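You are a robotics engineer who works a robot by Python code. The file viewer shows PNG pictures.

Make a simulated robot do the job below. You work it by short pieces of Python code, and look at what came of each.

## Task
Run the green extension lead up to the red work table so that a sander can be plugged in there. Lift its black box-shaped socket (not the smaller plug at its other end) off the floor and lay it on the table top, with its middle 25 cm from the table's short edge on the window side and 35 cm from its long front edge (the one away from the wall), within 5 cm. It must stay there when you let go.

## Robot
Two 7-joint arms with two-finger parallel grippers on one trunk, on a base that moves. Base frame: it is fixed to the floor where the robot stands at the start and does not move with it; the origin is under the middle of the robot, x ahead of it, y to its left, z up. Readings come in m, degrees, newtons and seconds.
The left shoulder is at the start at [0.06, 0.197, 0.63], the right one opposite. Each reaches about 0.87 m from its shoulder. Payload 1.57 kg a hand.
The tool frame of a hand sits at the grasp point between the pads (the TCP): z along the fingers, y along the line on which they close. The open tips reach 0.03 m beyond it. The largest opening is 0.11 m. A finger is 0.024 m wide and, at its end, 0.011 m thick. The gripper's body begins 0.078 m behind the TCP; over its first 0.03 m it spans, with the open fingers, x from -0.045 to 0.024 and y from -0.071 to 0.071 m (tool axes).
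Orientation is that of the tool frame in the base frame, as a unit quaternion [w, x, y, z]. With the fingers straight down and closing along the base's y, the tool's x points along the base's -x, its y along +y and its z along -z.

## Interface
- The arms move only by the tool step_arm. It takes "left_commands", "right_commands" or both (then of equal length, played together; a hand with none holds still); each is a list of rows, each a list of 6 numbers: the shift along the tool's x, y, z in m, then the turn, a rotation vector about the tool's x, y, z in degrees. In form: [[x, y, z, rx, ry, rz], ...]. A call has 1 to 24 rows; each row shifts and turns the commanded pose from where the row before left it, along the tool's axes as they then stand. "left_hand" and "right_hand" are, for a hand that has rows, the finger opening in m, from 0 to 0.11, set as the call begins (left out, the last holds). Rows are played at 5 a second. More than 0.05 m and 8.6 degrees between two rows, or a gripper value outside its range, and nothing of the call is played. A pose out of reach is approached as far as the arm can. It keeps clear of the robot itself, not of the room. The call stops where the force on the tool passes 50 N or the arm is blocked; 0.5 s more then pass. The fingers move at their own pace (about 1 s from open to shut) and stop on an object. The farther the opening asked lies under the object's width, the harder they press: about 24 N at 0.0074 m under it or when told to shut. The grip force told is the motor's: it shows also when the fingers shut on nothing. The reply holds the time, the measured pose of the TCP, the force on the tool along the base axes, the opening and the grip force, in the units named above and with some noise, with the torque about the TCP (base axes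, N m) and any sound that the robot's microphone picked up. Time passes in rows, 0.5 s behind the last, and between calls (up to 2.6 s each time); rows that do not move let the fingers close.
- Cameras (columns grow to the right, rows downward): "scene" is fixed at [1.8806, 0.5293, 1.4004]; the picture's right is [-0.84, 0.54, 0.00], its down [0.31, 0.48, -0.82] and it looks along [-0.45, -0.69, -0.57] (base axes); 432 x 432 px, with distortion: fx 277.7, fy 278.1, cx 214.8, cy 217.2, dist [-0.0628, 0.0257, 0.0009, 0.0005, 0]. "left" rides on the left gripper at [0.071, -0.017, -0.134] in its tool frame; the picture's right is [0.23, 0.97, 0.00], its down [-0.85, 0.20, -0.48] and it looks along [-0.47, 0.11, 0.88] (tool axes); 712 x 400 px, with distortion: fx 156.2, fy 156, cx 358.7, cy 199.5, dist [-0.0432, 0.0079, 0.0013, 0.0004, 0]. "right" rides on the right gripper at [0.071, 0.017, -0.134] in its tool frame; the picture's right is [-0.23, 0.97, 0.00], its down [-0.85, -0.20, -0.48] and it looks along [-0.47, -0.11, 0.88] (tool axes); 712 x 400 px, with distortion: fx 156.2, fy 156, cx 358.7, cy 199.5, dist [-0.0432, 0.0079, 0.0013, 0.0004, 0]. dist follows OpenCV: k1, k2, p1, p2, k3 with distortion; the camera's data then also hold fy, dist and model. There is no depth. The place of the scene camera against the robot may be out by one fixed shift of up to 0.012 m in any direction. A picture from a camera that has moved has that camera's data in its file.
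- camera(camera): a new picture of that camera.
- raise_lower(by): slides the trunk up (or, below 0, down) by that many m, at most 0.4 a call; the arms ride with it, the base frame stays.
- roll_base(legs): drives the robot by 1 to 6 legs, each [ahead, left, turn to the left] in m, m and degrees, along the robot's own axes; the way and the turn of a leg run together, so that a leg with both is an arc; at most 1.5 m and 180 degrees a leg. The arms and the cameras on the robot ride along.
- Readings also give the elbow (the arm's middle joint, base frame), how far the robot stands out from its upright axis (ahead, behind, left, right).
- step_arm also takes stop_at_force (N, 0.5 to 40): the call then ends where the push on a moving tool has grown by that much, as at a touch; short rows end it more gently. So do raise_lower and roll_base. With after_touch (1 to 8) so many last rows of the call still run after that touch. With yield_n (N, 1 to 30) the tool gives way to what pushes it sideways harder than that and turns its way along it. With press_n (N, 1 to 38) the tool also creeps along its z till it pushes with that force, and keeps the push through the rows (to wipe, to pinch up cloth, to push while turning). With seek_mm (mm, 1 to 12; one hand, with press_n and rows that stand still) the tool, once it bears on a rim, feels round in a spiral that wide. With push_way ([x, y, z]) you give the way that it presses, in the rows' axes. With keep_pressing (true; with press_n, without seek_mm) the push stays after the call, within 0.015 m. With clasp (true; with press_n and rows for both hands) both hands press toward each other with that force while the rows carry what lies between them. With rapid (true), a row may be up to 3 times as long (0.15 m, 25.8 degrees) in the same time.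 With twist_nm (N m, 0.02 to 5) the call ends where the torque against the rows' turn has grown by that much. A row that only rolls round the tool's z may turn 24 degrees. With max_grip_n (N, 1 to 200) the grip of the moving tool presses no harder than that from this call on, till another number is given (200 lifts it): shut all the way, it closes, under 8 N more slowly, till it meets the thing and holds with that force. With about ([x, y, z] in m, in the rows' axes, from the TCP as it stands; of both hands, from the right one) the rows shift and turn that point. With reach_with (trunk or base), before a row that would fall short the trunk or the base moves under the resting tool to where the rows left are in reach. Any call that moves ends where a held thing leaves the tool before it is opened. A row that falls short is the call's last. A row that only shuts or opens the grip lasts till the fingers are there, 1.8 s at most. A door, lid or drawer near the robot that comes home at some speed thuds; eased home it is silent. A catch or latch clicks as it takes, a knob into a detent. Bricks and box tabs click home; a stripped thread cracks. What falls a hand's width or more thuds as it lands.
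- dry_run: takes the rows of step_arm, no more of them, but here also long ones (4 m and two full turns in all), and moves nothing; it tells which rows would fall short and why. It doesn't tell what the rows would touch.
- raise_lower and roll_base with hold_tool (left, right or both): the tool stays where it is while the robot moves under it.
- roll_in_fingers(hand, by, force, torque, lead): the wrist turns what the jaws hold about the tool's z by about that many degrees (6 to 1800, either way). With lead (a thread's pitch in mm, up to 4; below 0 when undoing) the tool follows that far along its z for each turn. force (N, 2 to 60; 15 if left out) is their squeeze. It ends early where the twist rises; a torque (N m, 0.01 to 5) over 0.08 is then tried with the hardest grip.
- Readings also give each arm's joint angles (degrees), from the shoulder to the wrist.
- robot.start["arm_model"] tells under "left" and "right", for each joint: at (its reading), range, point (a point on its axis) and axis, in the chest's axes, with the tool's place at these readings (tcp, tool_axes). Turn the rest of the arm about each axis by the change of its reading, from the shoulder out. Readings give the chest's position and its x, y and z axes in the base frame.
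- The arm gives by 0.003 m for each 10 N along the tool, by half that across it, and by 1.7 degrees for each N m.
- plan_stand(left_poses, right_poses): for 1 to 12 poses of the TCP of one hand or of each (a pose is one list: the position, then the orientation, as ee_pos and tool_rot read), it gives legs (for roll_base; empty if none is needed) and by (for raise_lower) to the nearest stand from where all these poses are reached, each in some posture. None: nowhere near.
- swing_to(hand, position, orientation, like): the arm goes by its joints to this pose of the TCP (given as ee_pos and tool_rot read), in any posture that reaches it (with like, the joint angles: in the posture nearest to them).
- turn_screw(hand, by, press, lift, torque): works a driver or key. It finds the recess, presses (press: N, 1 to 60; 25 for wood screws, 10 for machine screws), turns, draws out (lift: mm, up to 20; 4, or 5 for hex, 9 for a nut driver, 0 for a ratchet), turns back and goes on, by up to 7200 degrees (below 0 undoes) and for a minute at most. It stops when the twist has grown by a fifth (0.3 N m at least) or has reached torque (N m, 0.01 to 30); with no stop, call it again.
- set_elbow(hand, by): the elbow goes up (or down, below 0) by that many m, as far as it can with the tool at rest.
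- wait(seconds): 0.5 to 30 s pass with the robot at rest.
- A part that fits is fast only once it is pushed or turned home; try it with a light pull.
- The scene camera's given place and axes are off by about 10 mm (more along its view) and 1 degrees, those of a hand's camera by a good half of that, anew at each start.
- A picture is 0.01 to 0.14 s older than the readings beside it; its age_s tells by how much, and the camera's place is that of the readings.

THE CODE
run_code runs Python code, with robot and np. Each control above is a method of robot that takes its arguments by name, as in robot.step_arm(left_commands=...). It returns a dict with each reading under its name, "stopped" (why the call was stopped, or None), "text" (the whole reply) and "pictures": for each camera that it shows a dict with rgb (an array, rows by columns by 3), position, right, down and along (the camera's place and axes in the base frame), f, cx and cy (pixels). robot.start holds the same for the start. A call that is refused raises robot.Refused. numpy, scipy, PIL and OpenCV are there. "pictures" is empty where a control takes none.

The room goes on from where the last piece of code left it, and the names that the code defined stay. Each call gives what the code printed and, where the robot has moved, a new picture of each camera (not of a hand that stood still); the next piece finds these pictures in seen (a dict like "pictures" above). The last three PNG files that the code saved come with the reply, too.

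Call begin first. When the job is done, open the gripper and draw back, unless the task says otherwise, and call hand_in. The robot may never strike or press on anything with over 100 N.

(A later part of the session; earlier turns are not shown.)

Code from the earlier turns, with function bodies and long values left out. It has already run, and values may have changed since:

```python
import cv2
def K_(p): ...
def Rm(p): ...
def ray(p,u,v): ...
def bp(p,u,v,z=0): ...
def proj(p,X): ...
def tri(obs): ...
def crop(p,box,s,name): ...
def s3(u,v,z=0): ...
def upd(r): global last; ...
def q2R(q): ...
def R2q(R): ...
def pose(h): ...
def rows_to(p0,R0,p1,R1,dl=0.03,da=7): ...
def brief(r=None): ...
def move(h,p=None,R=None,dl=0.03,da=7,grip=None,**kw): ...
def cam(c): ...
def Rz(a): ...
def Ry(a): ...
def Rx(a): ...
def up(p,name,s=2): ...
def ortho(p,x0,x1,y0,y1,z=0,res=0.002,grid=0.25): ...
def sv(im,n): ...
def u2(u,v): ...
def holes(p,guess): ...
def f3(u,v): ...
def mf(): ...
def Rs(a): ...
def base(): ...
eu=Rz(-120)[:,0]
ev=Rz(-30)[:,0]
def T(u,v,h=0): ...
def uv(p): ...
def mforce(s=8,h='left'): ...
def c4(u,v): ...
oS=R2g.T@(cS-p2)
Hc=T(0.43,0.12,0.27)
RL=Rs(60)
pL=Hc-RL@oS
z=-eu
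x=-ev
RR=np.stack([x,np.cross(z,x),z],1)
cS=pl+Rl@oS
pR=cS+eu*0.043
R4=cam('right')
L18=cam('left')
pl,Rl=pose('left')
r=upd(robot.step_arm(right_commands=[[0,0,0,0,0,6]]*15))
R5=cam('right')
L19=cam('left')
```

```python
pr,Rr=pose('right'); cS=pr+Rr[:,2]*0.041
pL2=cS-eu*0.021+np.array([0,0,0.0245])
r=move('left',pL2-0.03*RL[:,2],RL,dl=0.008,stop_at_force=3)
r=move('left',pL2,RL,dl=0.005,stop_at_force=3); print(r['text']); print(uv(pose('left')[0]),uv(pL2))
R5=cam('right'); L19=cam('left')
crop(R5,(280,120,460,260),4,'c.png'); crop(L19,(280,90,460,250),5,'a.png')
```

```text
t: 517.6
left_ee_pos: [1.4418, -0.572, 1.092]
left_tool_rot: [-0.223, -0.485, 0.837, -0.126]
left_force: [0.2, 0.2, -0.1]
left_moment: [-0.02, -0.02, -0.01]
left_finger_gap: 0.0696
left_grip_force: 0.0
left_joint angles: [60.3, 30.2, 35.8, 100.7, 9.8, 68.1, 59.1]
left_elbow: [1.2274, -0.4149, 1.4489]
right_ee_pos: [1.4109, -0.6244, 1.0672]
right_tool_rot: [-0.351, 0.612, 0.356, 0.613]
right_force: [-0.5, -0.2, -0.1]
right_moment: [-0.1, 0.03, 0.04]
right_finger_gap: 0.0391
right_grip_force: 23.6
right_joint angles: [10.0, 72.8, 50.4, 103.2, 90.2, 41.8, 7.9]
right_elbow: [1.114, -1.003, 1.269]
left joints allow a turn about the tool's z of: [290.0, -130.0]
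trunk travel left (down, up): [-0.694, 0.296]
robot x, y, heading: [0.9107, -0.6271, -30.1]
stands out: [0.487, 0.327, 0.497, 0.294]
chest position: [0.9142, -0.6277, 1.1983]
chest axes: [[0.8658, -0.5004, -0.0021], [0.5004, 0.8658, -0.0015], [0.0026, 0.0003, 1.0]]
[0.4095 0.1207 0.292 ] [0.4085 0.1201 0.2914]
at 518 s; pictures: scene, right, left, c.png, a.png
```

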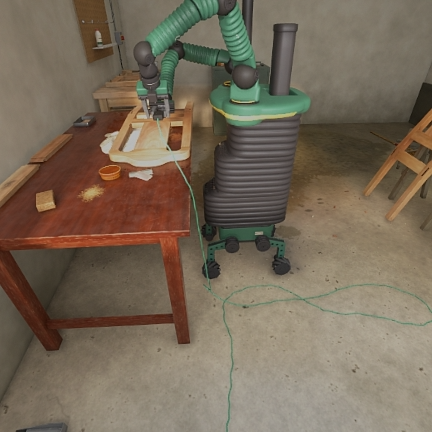

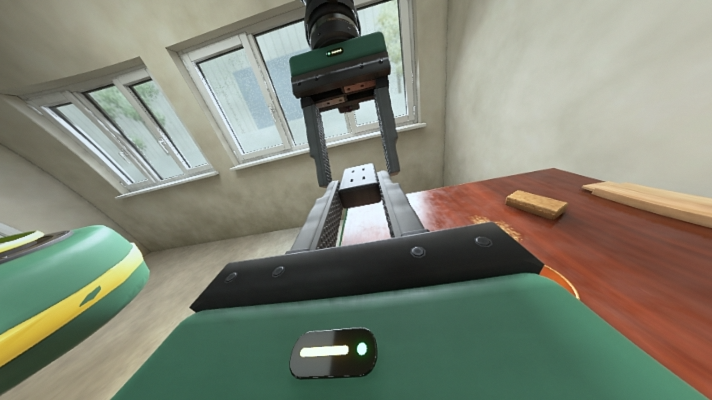

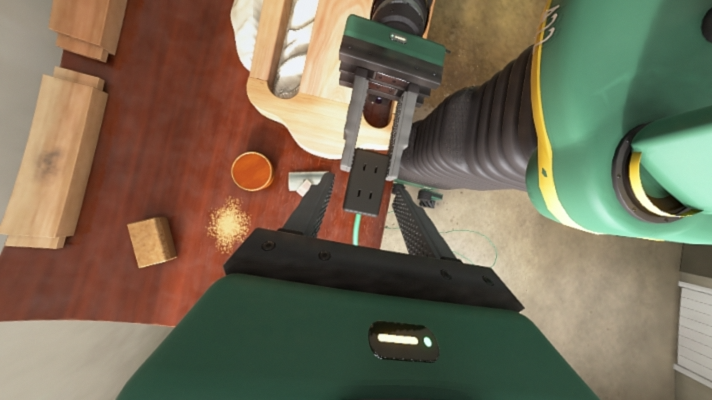

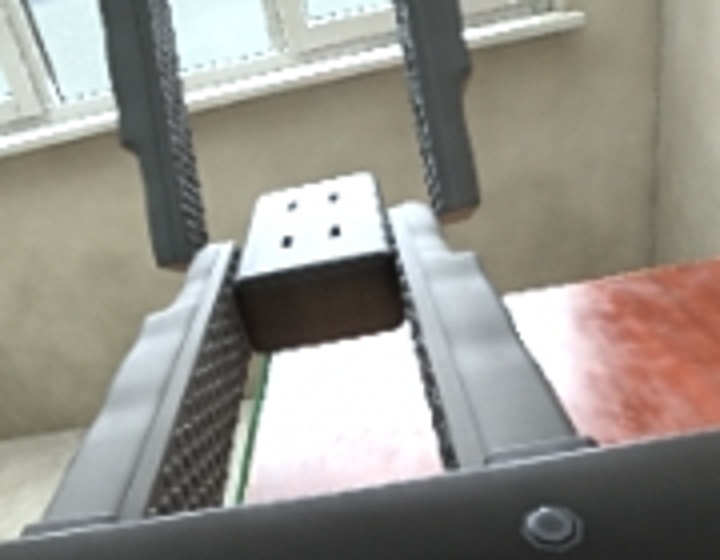

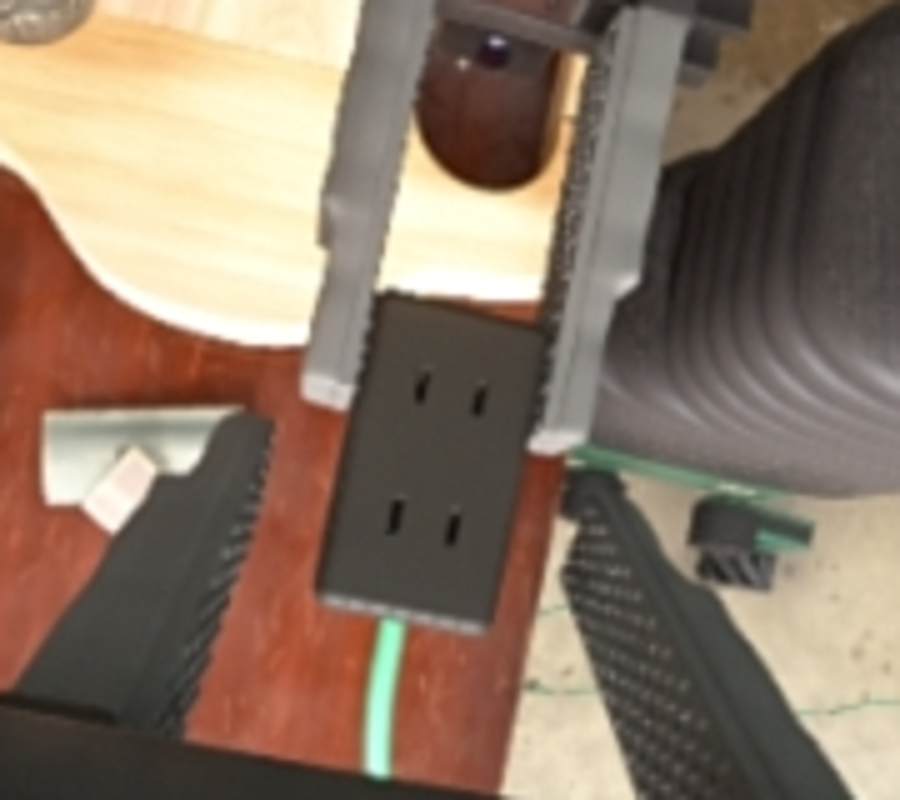

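```python
r=upd(robot.step_arm(left_commands=[[0]*6]*8,left_hand=0.0)); brief(r); print(r['left_grip_force'])
assert 0.035<r['left_finger_gap']<0.043
r=upd(robot.step_arm(right_commands=[[0]*6]*4,right_hand=0.07)); brief(r)
pr,Rr=pose('right')
r=move('right',pr+eu*0.12,Rr,dl=0.015,stop_at_force=4); brief(r)
p3,R3g=pose('left')
L20=cam('left'); crop(L20,(280,90,460,250),5,'a.png')
R6=cam('right'); crop(R6,(280,100,460,240),5,'c.png')
```

```text
t 519.8 | stopped None | left_ee_pos [1.4422, -0.5711, 1.0931] | left_tool_rot [-0.223, -0.484, 0.837, -0.126] | left_force [0.0, -0.6, 0.6] | left_finger_gap 0.0393 | right_ee_pos [1.4113, -0.6243, 1.0672] | right_tool_rot [-0.351, 0.612, 0.356, 0.613] | right_force [-0.3, 0.1, -0.3] | right_finger_gap 0.0391 | robot x, y, heading [0.9107, -0.627, -30.1] | trunk travel left (down, up) [-0.694, 0.296] | 
24.0
t 521.0 | stopped None | left_ee_pos [1.4422, -0.571, 1.093] | left_tool_rot [-0.225, -0.484, 0.836, -0.125] | left_force [-0.2, -0.8, 0.1] | left_finger_gap 0.0393 | right_ee_pos [1.4121, -0.6244, 1.0669] | right_tool_rot [-0.353, 0.609, 0.355, 0.615] | right_force [-0.9, 0.4, 0.0] | right_finger_gap 0.0699 | robot x, y, heading [0.9107, -0.627, -30.1] | trunk travel left (down, up) [-0.694, 0.296] | 
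t 526.1 | stopped None | left_ee_pos [1.4421, -0.5711, 1.0931] | left_tool_rot [-0.225, -0.484, 0.836, -0.125] | left_force [0.3, 0.5, 0.1] | left_finger_gap 0.0393 | right_ee_pos [1.3519, -0.7294, 1.0676] | right_tool_rot [-0.353, 0.61, 0.355, 0.615] | right_force [0.3, 0.1, 0.3] | right_finger_gap 0.0699 | robot x, y, heading [0.9107, -0.6271, -30.1] | trunk travel left (down, up) [-0.694, 0.296] |
at 526 s; pictures: scene, right, left, a.png, c.png
```

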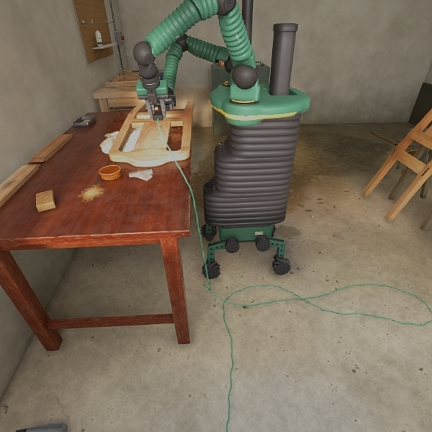

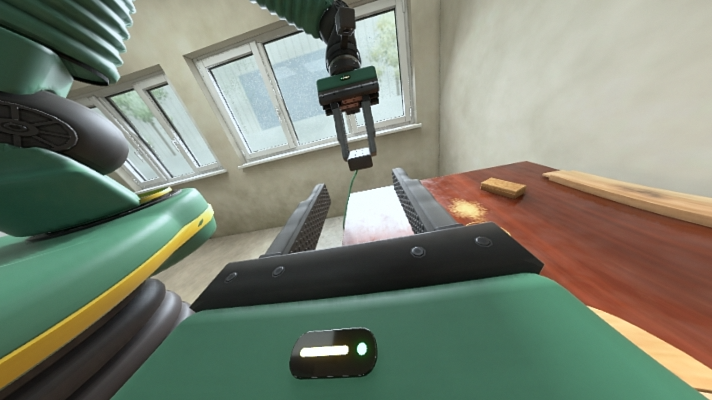

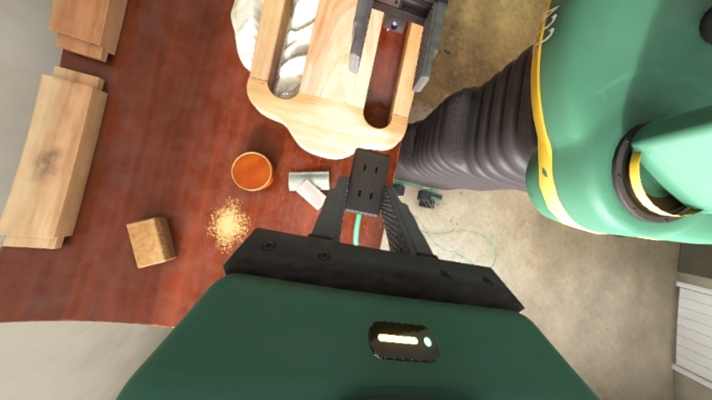

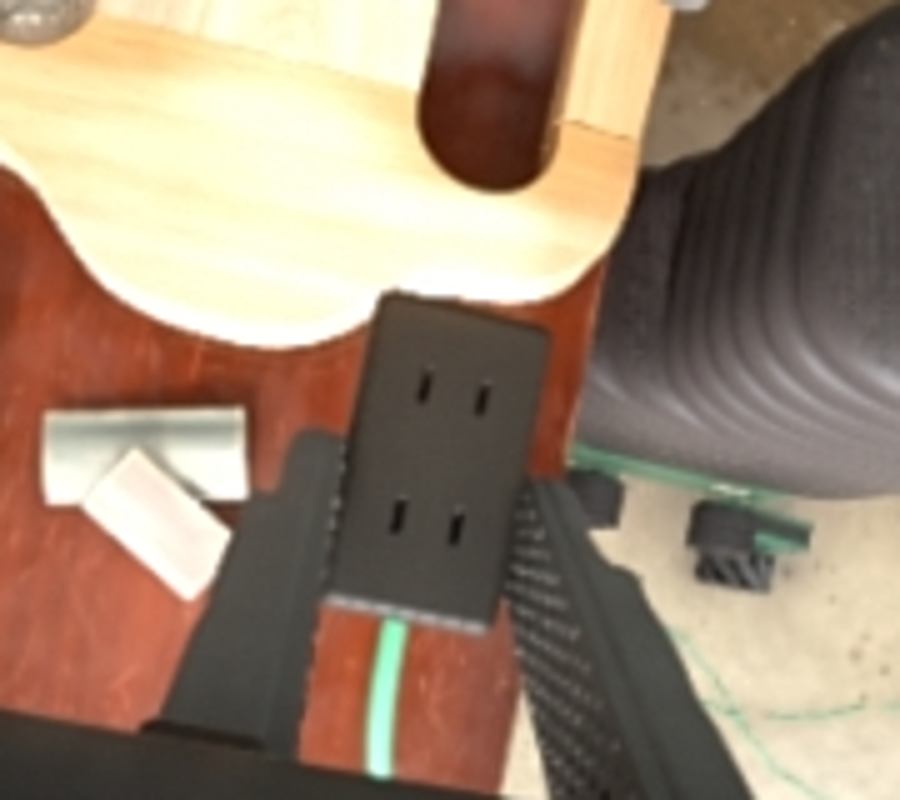

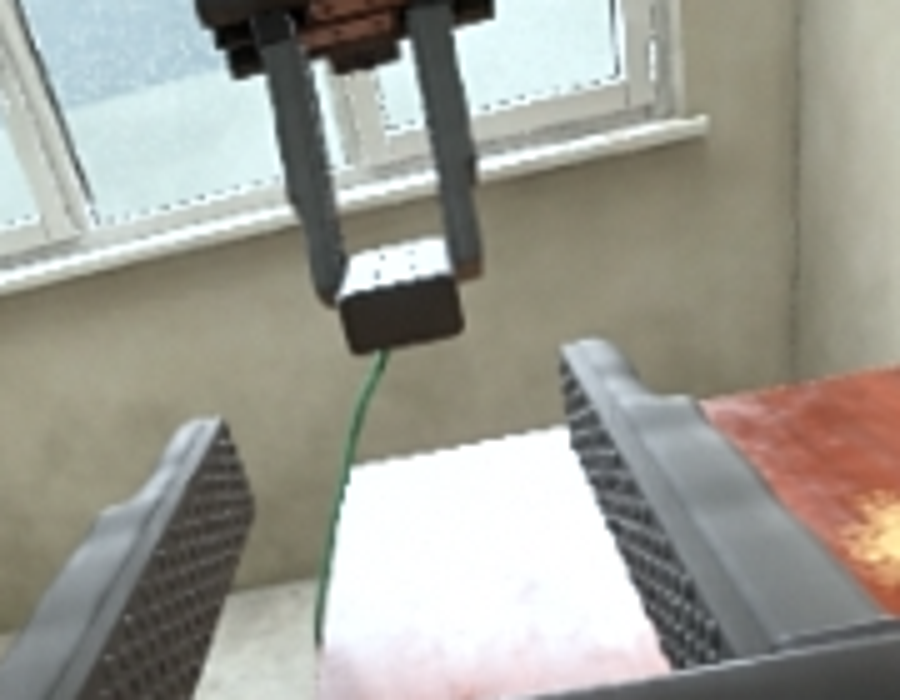

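```python
r=move('right',T(0.8,0.05,0.33),dl=0.025)
def Rs3(a): return Rz(a-60)@R3g
def tcp_for(u,v,h,a): return T(u,v,0.037+h)+0.021*Rz(a)[:,0]
A=146
r=move('left',tcp_for(0.25,0.2,0.2,A),Rs3(A),dl=0.015,da=5)
r=move('left',tcp_for(0.25,0.41,0.05,A),Rs3(A),dl=0.012)
r=move('left',tcp_for(0.25,0.41,0.005,A),Rs3(A),dl=0.006,stop_at_force=3); mforce(6)
crop(cam('scene'),(60,150,290,340),5,'a.png')
for v in np.arange(0.40,0.295,-0.01):
    r=move('left',tcp_for(0.25,v,0.005,A),Rs3(A),dl=0.0025); print('%.3f'%v,end=' '); mforce(8)
crop(cam('scene'),(60,150,290,340),5,'b.png')
```

```text
uv [0.2488 0.3901 0.0408] Fu,Fv,Fz [ 0.01 -0.55 -0.13]
0.400 uv [0.2504 0.3793 0.0419] Fu,Fv,Fz [-0.08 -0.09  0.07]
0.390 uv [0.2478 0.3671 0.0429] Fu,Fv,Fz [-0.02 -0.03 -0.06]
0.380 uv [0.2477 0.3593 0.0418] Fu,Fv,Fz [-0.11 -0.07 -0.04]
0.370 uv [0.2477 0.3506 0.0416] Fu,Fv,Fz [-0.   -0.07  0.09]
0.360 uv [0.2493 0.3379 0.0428] Fu,Fv,Fz [ 0.01 -0.1   0.01]
0.350 uv [0.2495 0.3299 0.0411] Fu,Fv,Fz [-0.01 -0.1   0.07]
0.340 uv [0.2482 0.3191 0.0426] Fu,Fv,Fz [-0.04 -0.13  0.  ]
0.330 uv [0.247  0.3097 0.0408] Fu,Fv,Fz [-0.08 -0.23  0.02]
0.320 uv [0.2503 0.2988 0.0428] Fu,Fv,Fz [-0.01 -0.12  0.03]
0.310 uv [0.2479 0.2879 0.0428] Fu,Fv,Fz [-0.1  -0.07 -0.11]
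0.300 uv [0.2477 0.2803 0.0404] Fu,Fv,Fz [-0.11 -0.1  -0.02]
at 648 s; pictures: scene, right, left, a.png, b.png
```

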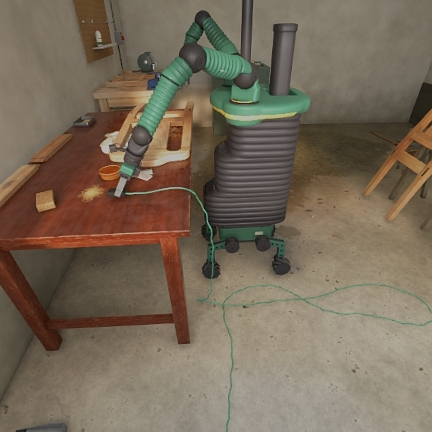

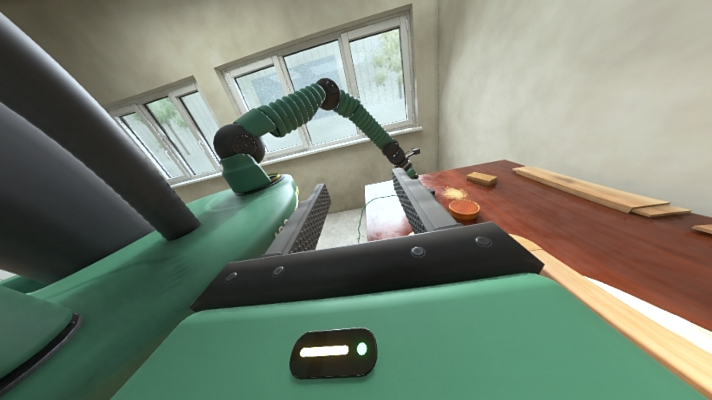

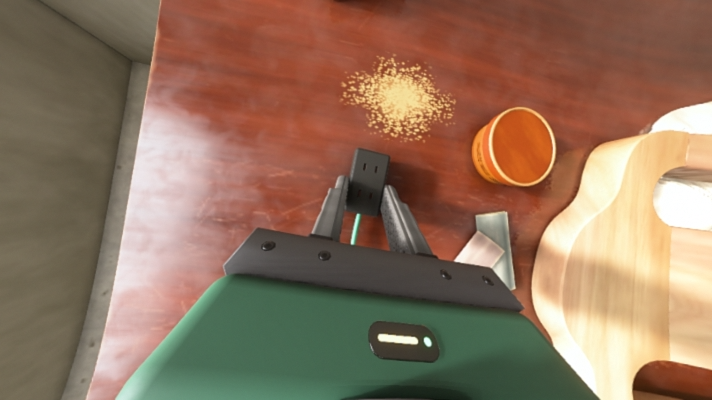

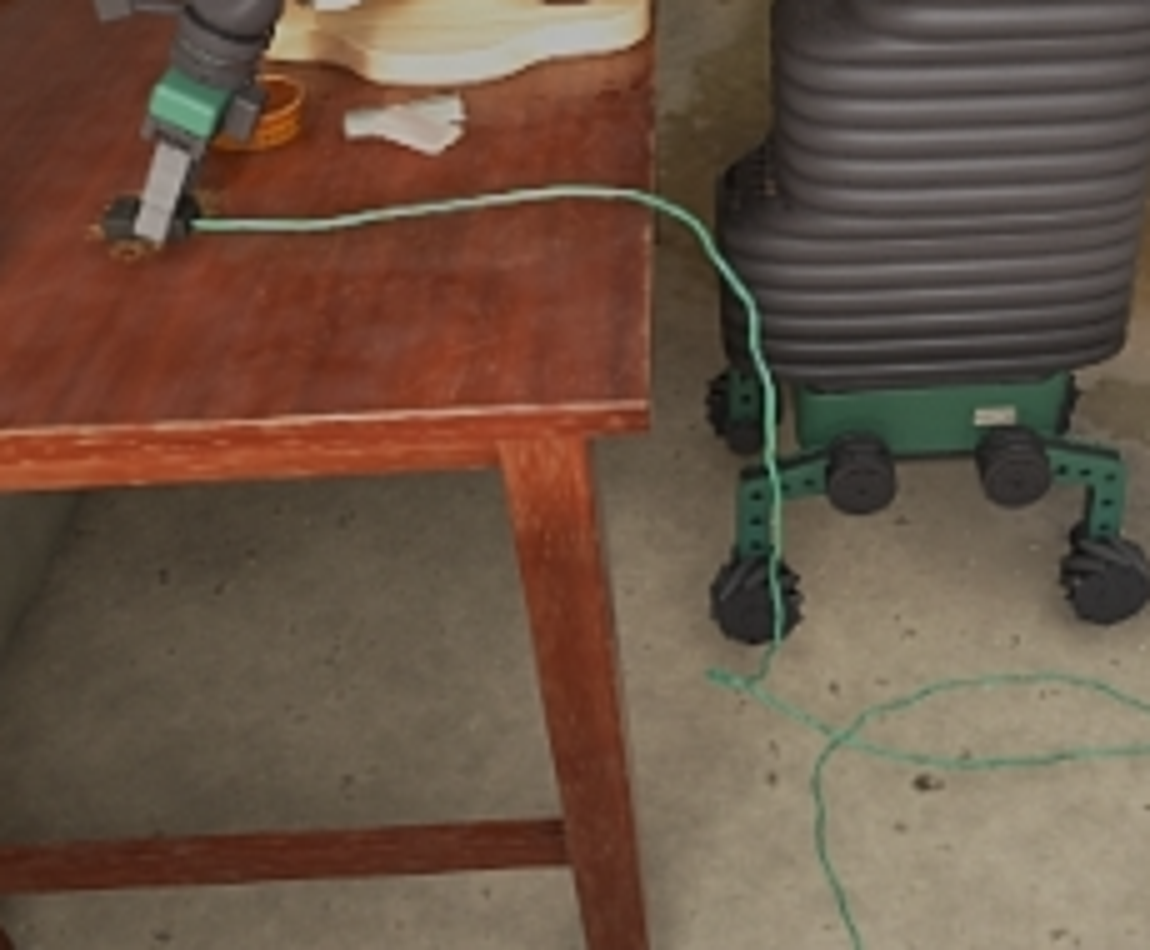

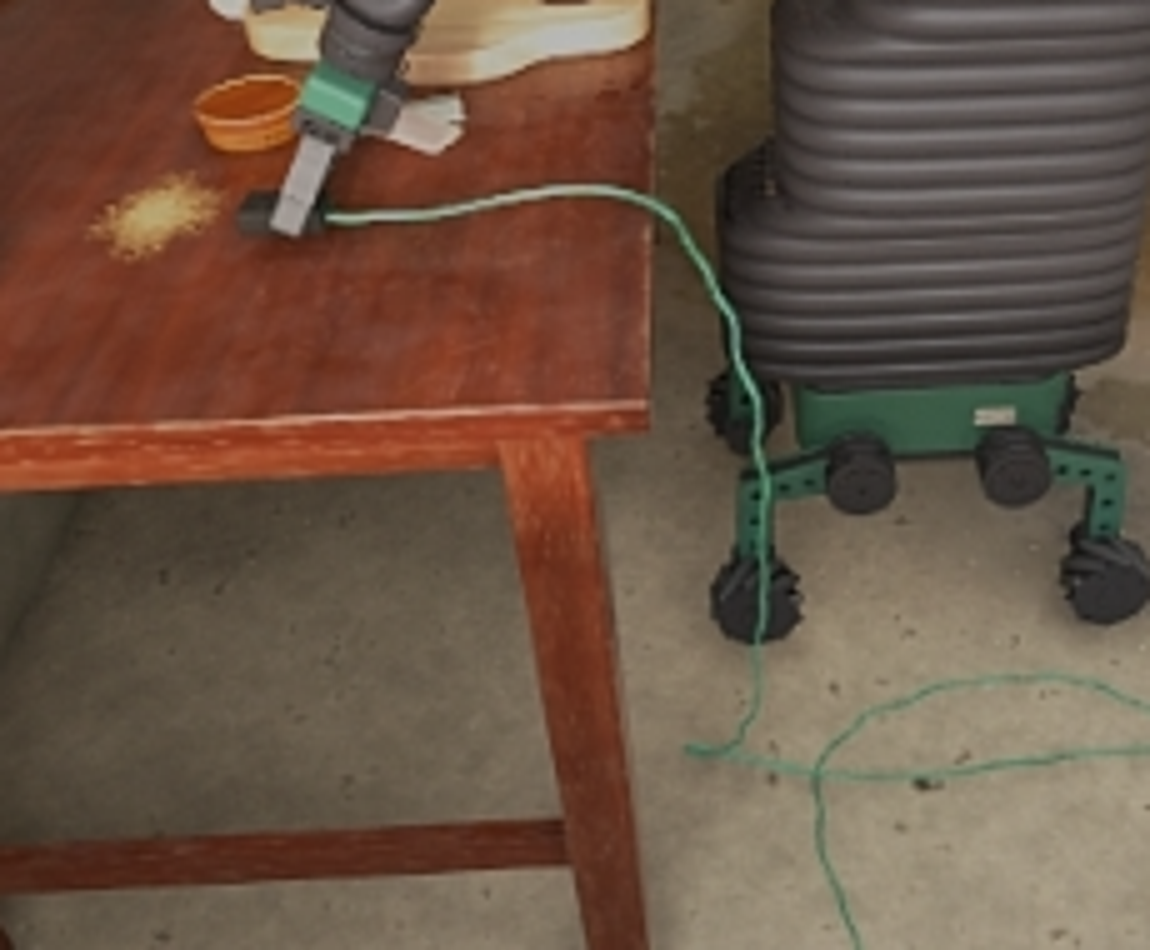

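```python
z=np.cos(np.radians(50))*(-eu*0.94+ev*0.34)-np.sin(np.radians(50))*np.array([0,0,1.]); z/=np.linalg.norm(z)
x=np.array([0,0,1.])-z*z[2]; x/=np.linalg.norm(x); Rv=np.stack([x,np.cross(z,x),z],1)
for h in (0.012,0.02,0.035,0.06):
    r=move('left',tcp_for(0.25,0.30,h,A),Rs3(A),dl=0.004); print(h,end=' '); mforce(8)
crop(cam('scene'),(90,150,230,240),9,'a.png')
```

```text
0.012 uv [0.2487 0.2779 0.0501] Fu,Fv,Fz [-0.05 -0.11 -0.04]
0.02 uv [0.2473 0.2787 0.0564] Fu,Fv,Fz [-0.13 -0.24  0.  ]
0.035 uv [0.2501 0.2786 0.0725] Fu,Fv,Fz [-0.04 -0.43 -0.03]
0.06 uv [0.2473 0.2804 0.0946] Fu,Fv,Fz [-0.02 -0.86  0.03]
at 685 s; pictures: scene, left, a.png
```

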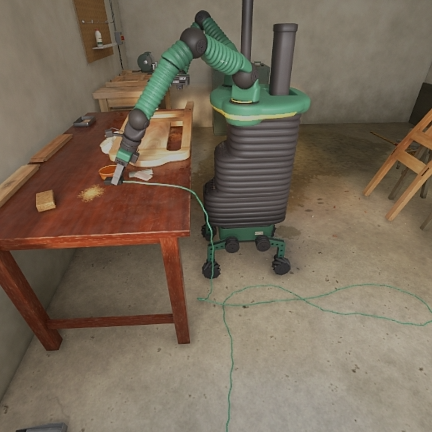

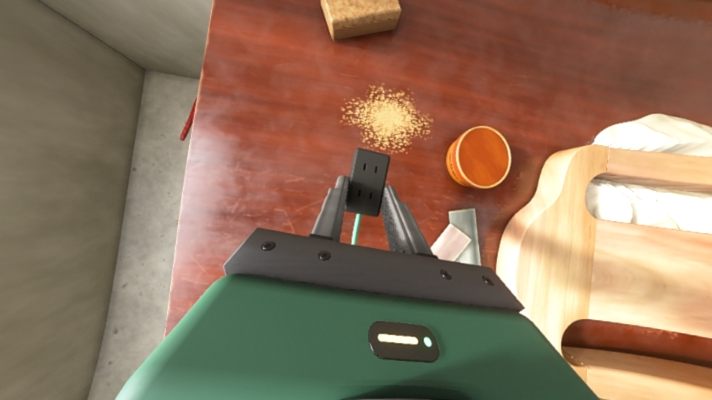

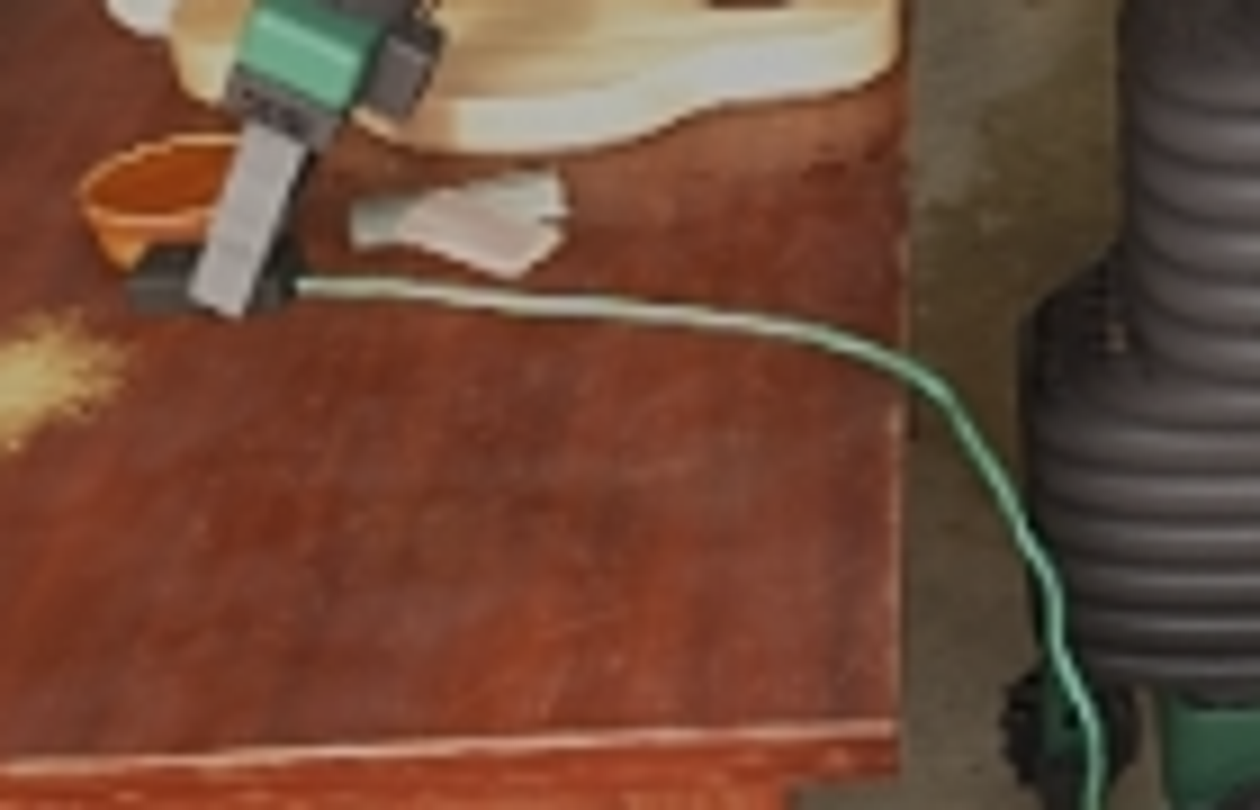

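```python
r=move('left',tcp_for(0.22,0.10,0.2,A),Rs3(A),dl=0.012); mforce(8)
r=move('left',tcp_for(0.15,0.03,0.25,A),Rs3(A),dl=0.012); print(r['text']); mforce(12)
crop(cam('scene'),(90,60,290,340),4,'a.png')
```

```text
uv [0.221  0.079  0.2392] Fu,Fv,Fz [ 0.   -0.01 -0.09]
t: 700.0
left_ee_pos: [1.4747, -0.2893, 1.0842]
left_tool_rot: [0.082, 0.924, -0.281, 0.246]
left_force: [0.0, 0.1, 1.0]
left_moment: [0.01, -0.02, 0.0]
left_finger_gap: 0.039
left_grip_force: 24.3
left_joint angles: [93.0, 25.0, 27.0, 107.7, 26.2, 44.0, 89.1]
left_elbow: [1.1504, -0.3517, 1.4671]
right_ee_pos: [1.1868, -0.8765, 1.1302]
right_tool_rot: [-0.355, 0.61, 0.357, 0.612]
right_force: [0.8, -0.7, 0.1]
right_moment: [0.0, 0.03, -0.02]
right_finger_gap: 0.0699
right_grip_force: 0.0
right_joint angles: [53.8, 44.4, 34.8, 128.5, 56.8, 76.2, 22.4]
right_elbow: [0.9088, -1.0641, 1.3981]
left joints allow a turn about the tool's z of: [330.0, -90.0]
trunk travel left (down, up): [-0.694, 0.296]
robot x, y, heading: [0.9107, -0.6271, -30.1]
stands out: [0.419, 0.327, 0.639, 0.449]
chest position: [0.9134, -0.6273, 1.1976]
chest axes: [[0.8658, -0.5004, -0.0012], [0.5004, 0.8658, -0.001], [0.0016, 0.0002, 1.0]]
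uv [0.1482 0.0081 0.2841] Fu,Fv,Fz [ 0.05 -0.06 -0.08]
at 712 s; pictures: scene, left, a.png
```

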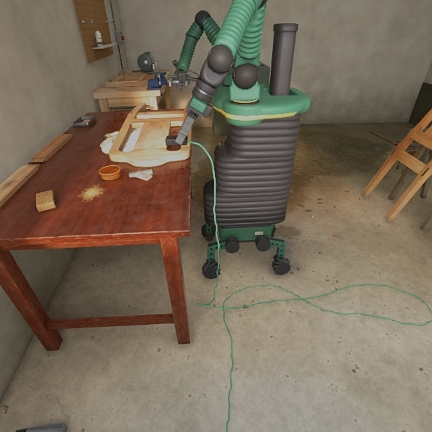

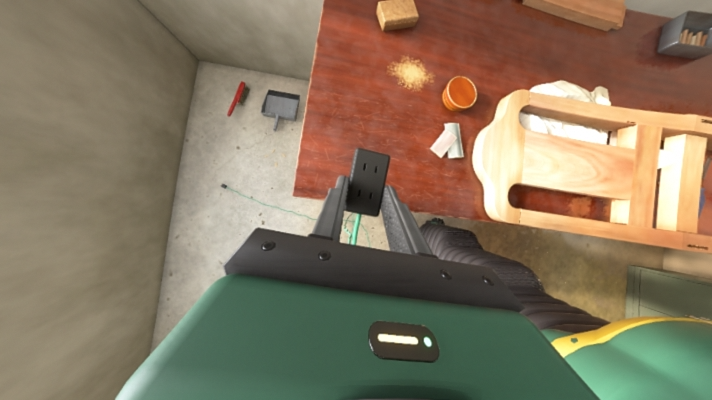

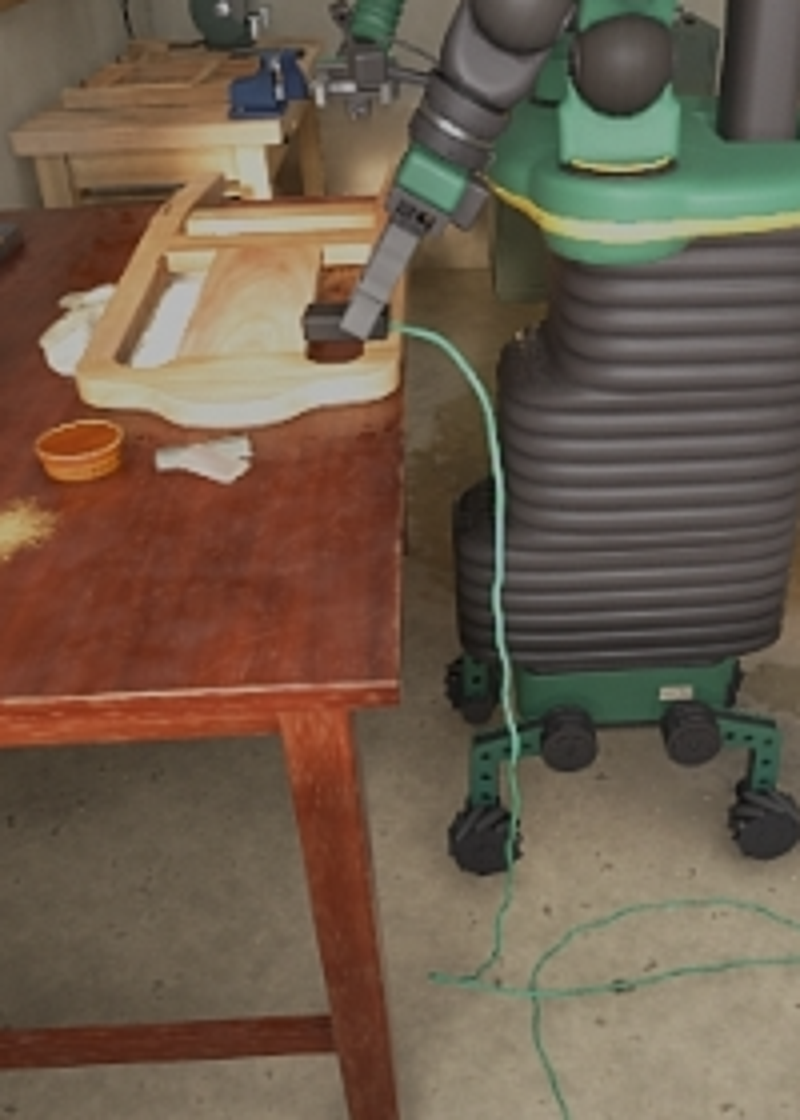

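```python
A=148
r=move('left',tcp_for(0.25,0.22,0.25,A),Rs3(A),dl=0.015)
r=move('left',tcp_for(0.25,0.40,0.16,A),Rs3(A),dl=0.012)
r=move('left',tcp_for(0.25,0.41,0.03,A),Rs3(A),dl=0.008)
r=move('left',tcp_for(0.25,0.41,0.005,A),Rs3(A),dl=0.004,stop_at_force=3); mforce(8)
for v in (0.40,0.39,0.38,0.37):
    r=move('left',tcp_for(0.25,v,0.004,A),Rs3(A),dl=0.0025); print('%.3f'%v,end=' '); mforce(15)
def mmom(n=60):
    M=[]
    for i in range(n):
        r=upd(robot.wait(seconds=0.5)); M.append(r['left_moment'])
    M=np.array(M); m=M.mean(0); print('Mu,Mv,Mz',np.array([m@eu,m@ev,m[2]]).round(4),'se',(M.std(0)/np.sqrt(n)).round(4))
mmom()
crop(cam('scene'),(60,150,290,340),5,'a.png')
```

```text
uv [0.2491 0.3899 0.0433] Fu,Fv,Fz [-0.06 -0.12 -0.06]
0.400 uv [0.2502 0.3771 0.0407] Fu,Fv,Fz [-0.04 -0.05 -0.01]
0.390 uv [0.2495 0.3705 0.0422] Fu,Fv,Fz [-0.1  -0.13 -0.04]
0.380 uv [0.2491 0.3584 0.039 ] Fu,Fv,Fz [-0.1   0.05 -0.05]
0.370 uv [0.2482 0.3484 0.0411] Fu,Fv,Fz [-0.03 -0.04  0.03]
Mu,Mv,Mz [-0.0234  0.0073 -0.023 ] se [0.0026 0.0025 0.0027]
at 828 s; pictures: scene, left, a.png
```

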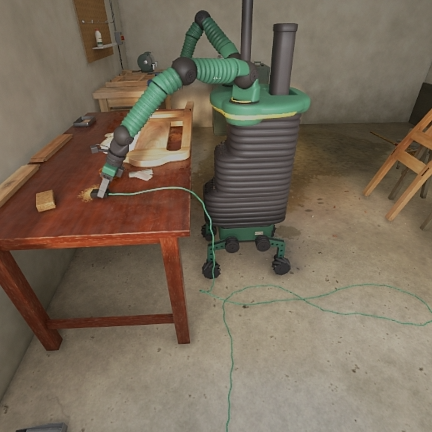

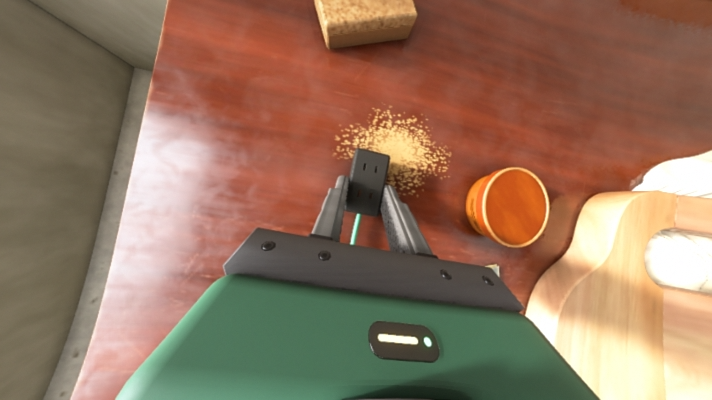

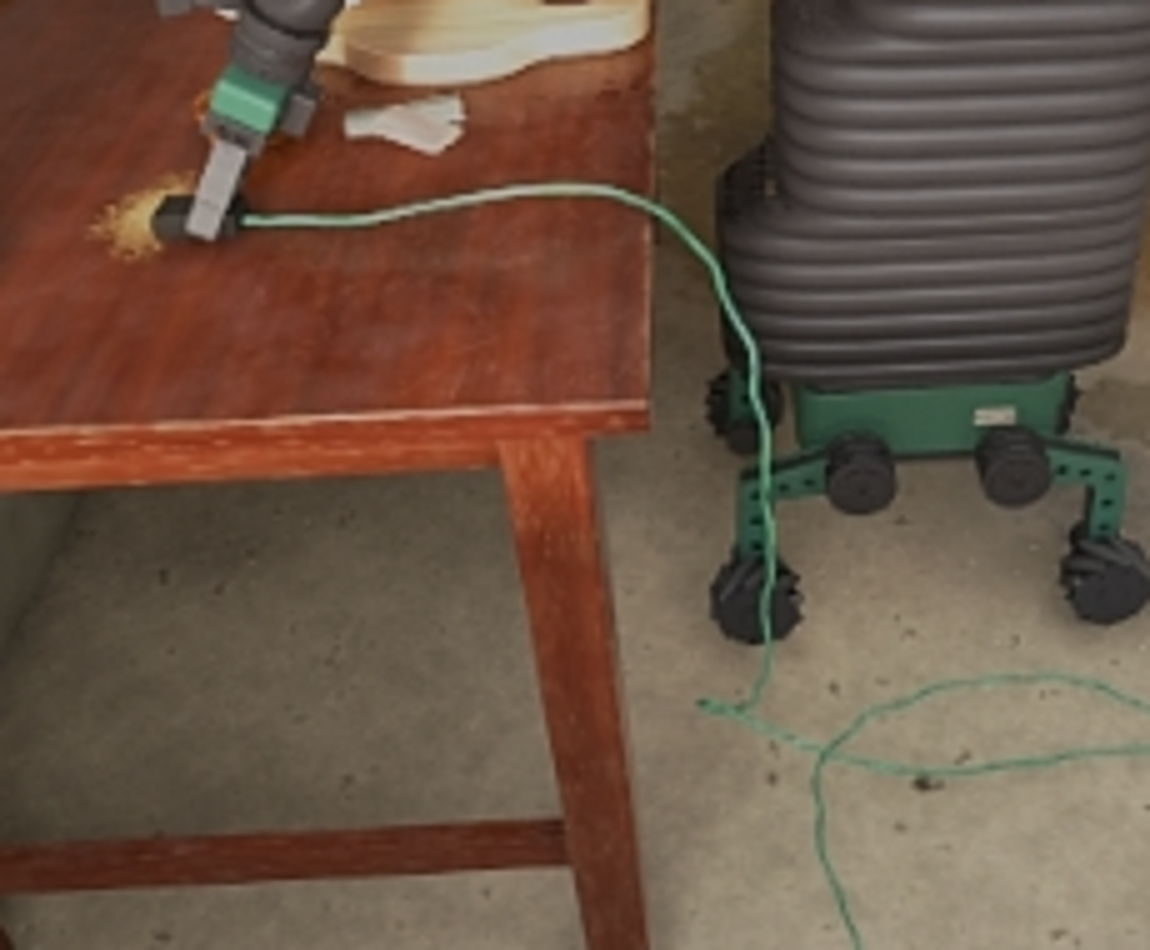

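```python
r=move('left',tcp_for(0.25,0.37,0.015,A),Rs3(A),dl=0.004)
r=upd(robot.roll_base(legs=[[0.04,0.03,0]],hold_tool='left')); brief(r); print(uv(base()[0]))
r=upd(robot.raise_lower(by=-0.04,hold_tool='left')); brief(r)
r=move('left',tcp_for(0.25,0.37,0.005,A),Rs3(A),dl=0.004)
for A in (135,122,110):
    r=move('left',tcp_for(0.25,0.37,0.004,A),Rs3(A),dl=0.003,da=2); print(A,end=' '); mforce(8); mmom(50)
crop(cam('scene'),(60,150,290,340),5,'a.png')
```

```text
t 831.4 | stopped None | left_ee_pos [1.7183, -0.5491, 0.8511] | left_tool_rot [0.074, 0.93, -0.266, 0.244] | left_force [0.4, -0.4, 1.1] | left_finger_gap 0.039 | right_ee_pos [1.236, -0.8711, 1.1302] | right_tool_rot [-0.354, 0.61, 0.356, 0.613] | right_force [0.3, 0.5, -0.2] | right_finger_gap 0.0699 | robot x, y, heading [0.9602, -0.6243, -29.8] | trunk travel left (down, up) [-0.694, 0.296] | 
[ 0.6956 -0.2702 -0.8   ]
t 832.8 | stopped None | left_ee_pos [1.7185, -0.5491, 0.8515] | left_tool_rot [0.074, 0.929, -0.266, 0.245] | left_force [0.1, -0.5, -0.2] | left_finger_gap 0.039 | right_ee_pos [1.2338, -0.8698, 1.0909] | right_tool_rot [-0.353, 0.61, 0.355, 0.614] | right_force [0.3, 0.0, 0.4] | right_finger_gap 0.0699 | robot x, y, heading [0.9603, -0.6244, -29.8] | trunk travel left (down, up) [-0.654, 0.336] | 
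135 uv [0.2438 0.3495 0.0413] Fu,Fv,Fz [ 0.01 -0.25  0.  ]
Mu,Mv,Mz [-0.0273  0.0085  0.0074] se [0.003  0.0035 0.0026]
122 uv [0.243  0.3503 0.0403] Fu,Fv,Fz [ 0.16 -0.73  0.03]
Mu,Mv,Mz [-0.045   0.0084  0.0226] se [0.003  0.0025 0.0025]
110 uv [0.2334 0.3539 0.0402] Fu,Fv,Fz [ 0.06 -0.75 -0.01]
Mu,Mv,Mz [-0.0417  0.011   0.0426] se [0.0027 0.0027 0.0027]
at 939 s; pictures: scene, right, left, a.png
```

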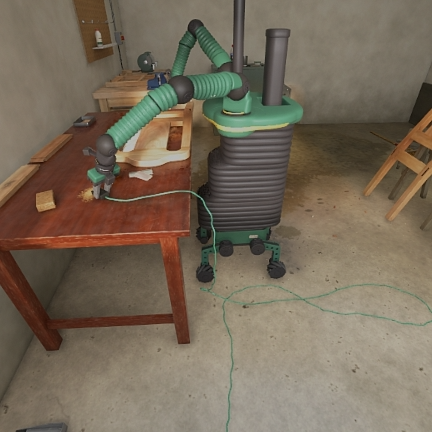

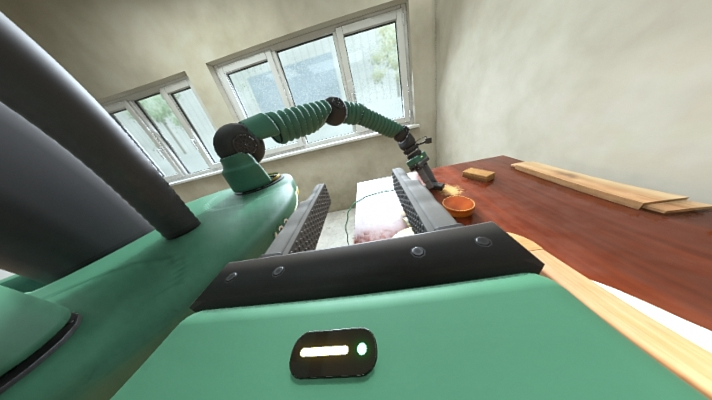

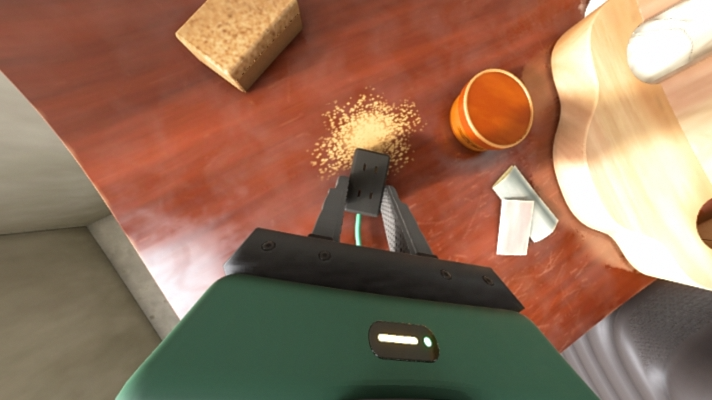

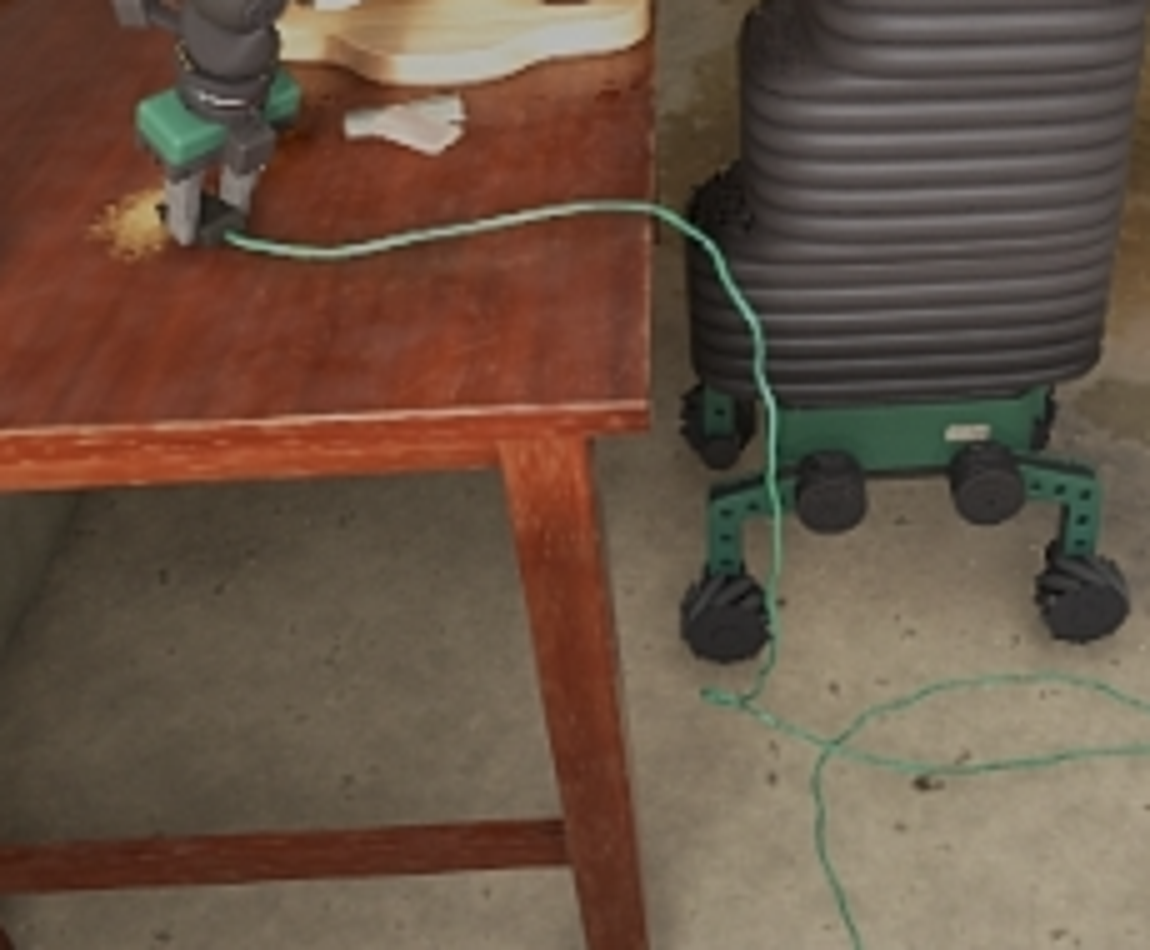

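```python
A=141
r=move('left',tcp_for(0.25,0.385,0.006,A),Rs3(A),dl=0.003,da=3)
r=move('left',tcp_for(0.25,0.405,0.005,A),Rs3(A),dl=0.003)
for v in (0.39,0.38,0.37):
    r=move('left',tcp_for(0.25,v,0.003,A),Rs3(A),dl=0.0025); print('%.3f'%v,end=' '); mforce(12)
mmom(60)
crop(cam('scene'),(60,150,290,340),5,'a.png')
```

```text
0.390 uv [0.2478 0.3684 0.0396] Fu,Fv,Fz [-0.02 -0.05 -0.03]
0.380 uv [0.2452 0.3603 0.0403] Fu,Fv,Fz [-0.04 -0.08 -0.05]
0.370 uv [0.2456 0.3501 0.0401] Fu,Fv,Fz [-0.06 -0.02 -0.01]
Mu,Mv,Mz [-0.0242  0.012  -0.0092] se [0.0023 0.0027 0.0027]
at 1015 s; pictures: scene, left, a.png
```

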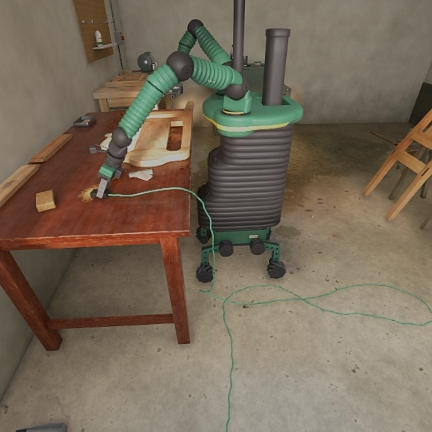

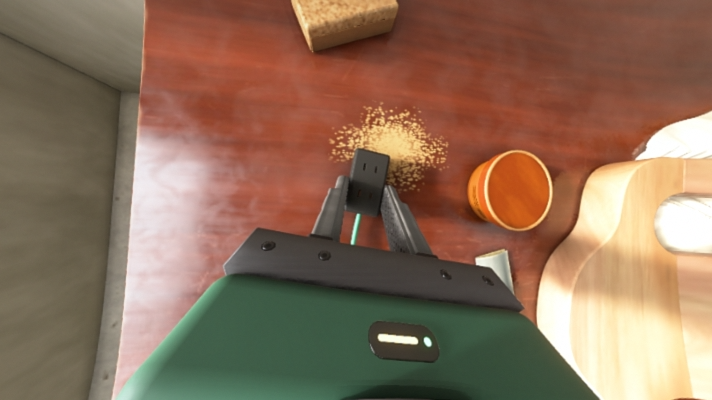

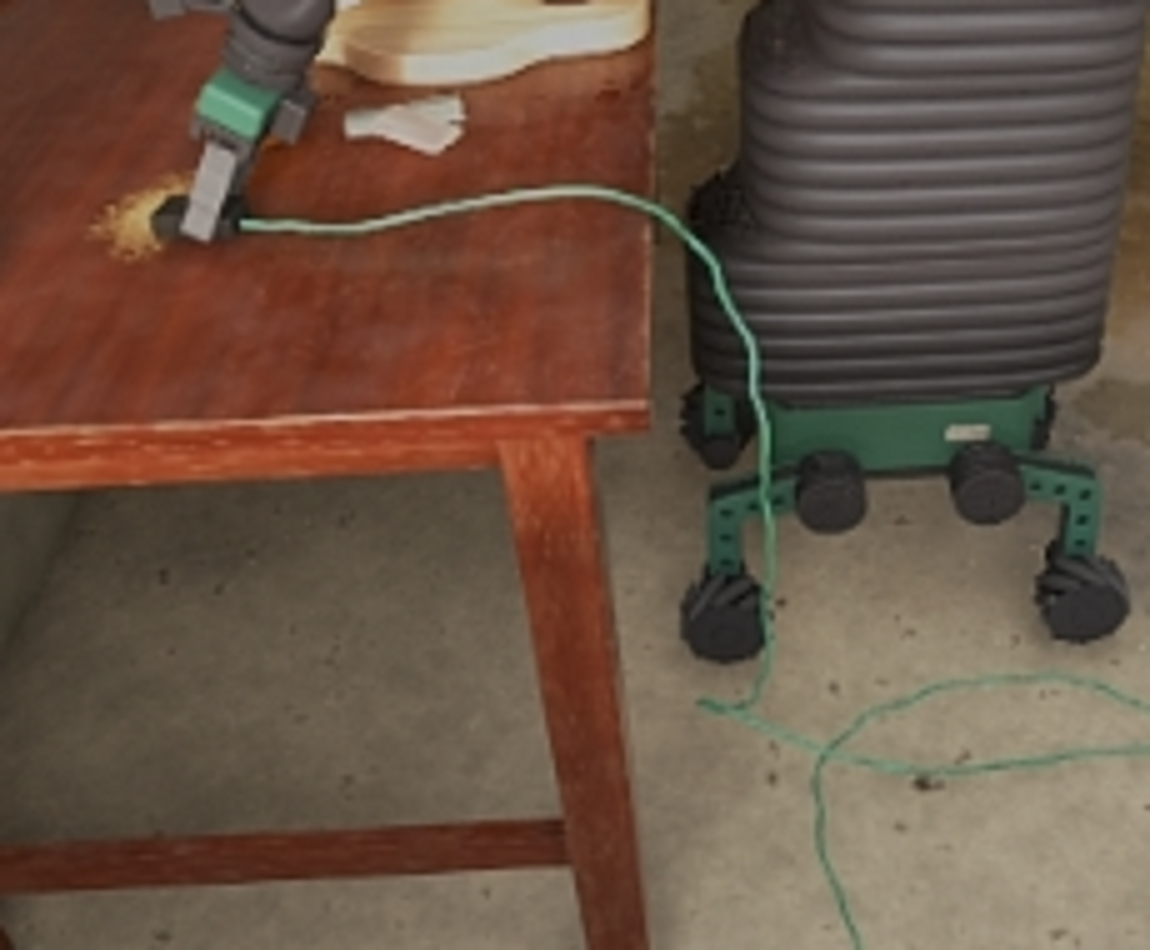

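```python
p,R=pose('left')
r=move('left',p+[0,0,-0.008],R,dl=0.001,stop_at_force=1.5); brief(r); print(uv(pose('left')[0])); mforce(3)
La=cam('left'); Sa=cam('scene')
r=upd(robot.step_arm(left_commands=[[0]*6]*2,left_hand=0.0435)); brief(r)
Lb=cam('left')
r=upd(robot.wait(seconds=3)); Lc=cam('left'); Sc=cam('scene'); brief(r); print(r['left_mean force'],r['left_grip_force'])
im=np.hstack([cv2.resize(x['rgb'][120:250,310:430],None,fx=3.8,fy=3.8,interpolation=cv2.INTER_CUBIC) for x in (La,Lb,Lc)]); sv(im,'a.png')
im=np.vstack([cv2.resize(x['rgb'][165:225,75:225],None,fx=8,fy=8,interpolation=cv2.INTER_CUBIC) for x in (Sa,Sc)]); sv(im,'b.png')
```

```text
STOP stopped in row 6 (left hand): the force on the tool changed by as much as was asked; the commanded pose now lies on the row's line, as far along as the tool got
t 1016.7 | stopped stopped in row 6 (left hand): the force on the tool changed by as much as was asked; the commanded pose now lies on the row's line, as far along as the tool got | left_ee_pos [1.7206, -0.5457, 0.837] | left_tool_rot [0.088, 0.911, -0.32, 0.244] | left_force [-0.4, 0.5, -0.4] | left_finger_gap 0.039 | right_ee_pos [1.235, -0.8711, 1.0898] | right_tool_rot [-0.355, 0.61, 0.356, 0.613] | right_force [0.2, -0.3, 0.5] | right_finger_gap 0.0699 | robot x, y, heading [0.9602, -0.6244, -29.8] | trunk travel left (down, up) [-0.656, 0.334] | 
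[0.2473 0.349  0.037 ]
uv [0.2473 0.3491 0.037 ] Fu,Fv,Fz [-0.15 -0.03 -0.09]
t 1020.5 | stopped None | left_ee_pos [1.7204, -0.5452, 0.8361] | left_tool_rot [0.09, 0.912, -0.318, 0.242] | left_force [0.7, 0.1, 1.0] | left_finger_gap 0.043 | right_ee_pos [1.2349, -0.8711, 1.0899] | right_tool_rot [-0.353, 0.609, 0.356, 0.614] | right_force [0.1, -0.1, 0.0] | right_finger_gap 0.0699 | robot x, y, heading [0.9602, -0.6244, -29.8] | trunk travel left (down, up) [-0.656, 0.334] | 
t 1023.5 | stopped None | left_ee_pos [1.7204, -0.5451, 0.8361] | left_tool_rot [0.09, 0.912, -0.318, 0.242] | left_force [0.0, -0.9, 0.2] | left_finger_gap 0.043 | right_ee_pos [1.2349, -0.871, 1.0899] | right_tool_rot [-0.355, 0.61, 0.357, 0.612] | right_force [-0.6, -0.5, 0.1] | right_finger_gap 0.0699 | robot x, y, heading [0.9602, -0.6244, -29.8] | trunk travel left (down, up) [-0.656, 0.334] | 
[0.12, -0.08, 0.55] 0.3
at 1024 s; pictures: scene, left, a.png, b.png
```

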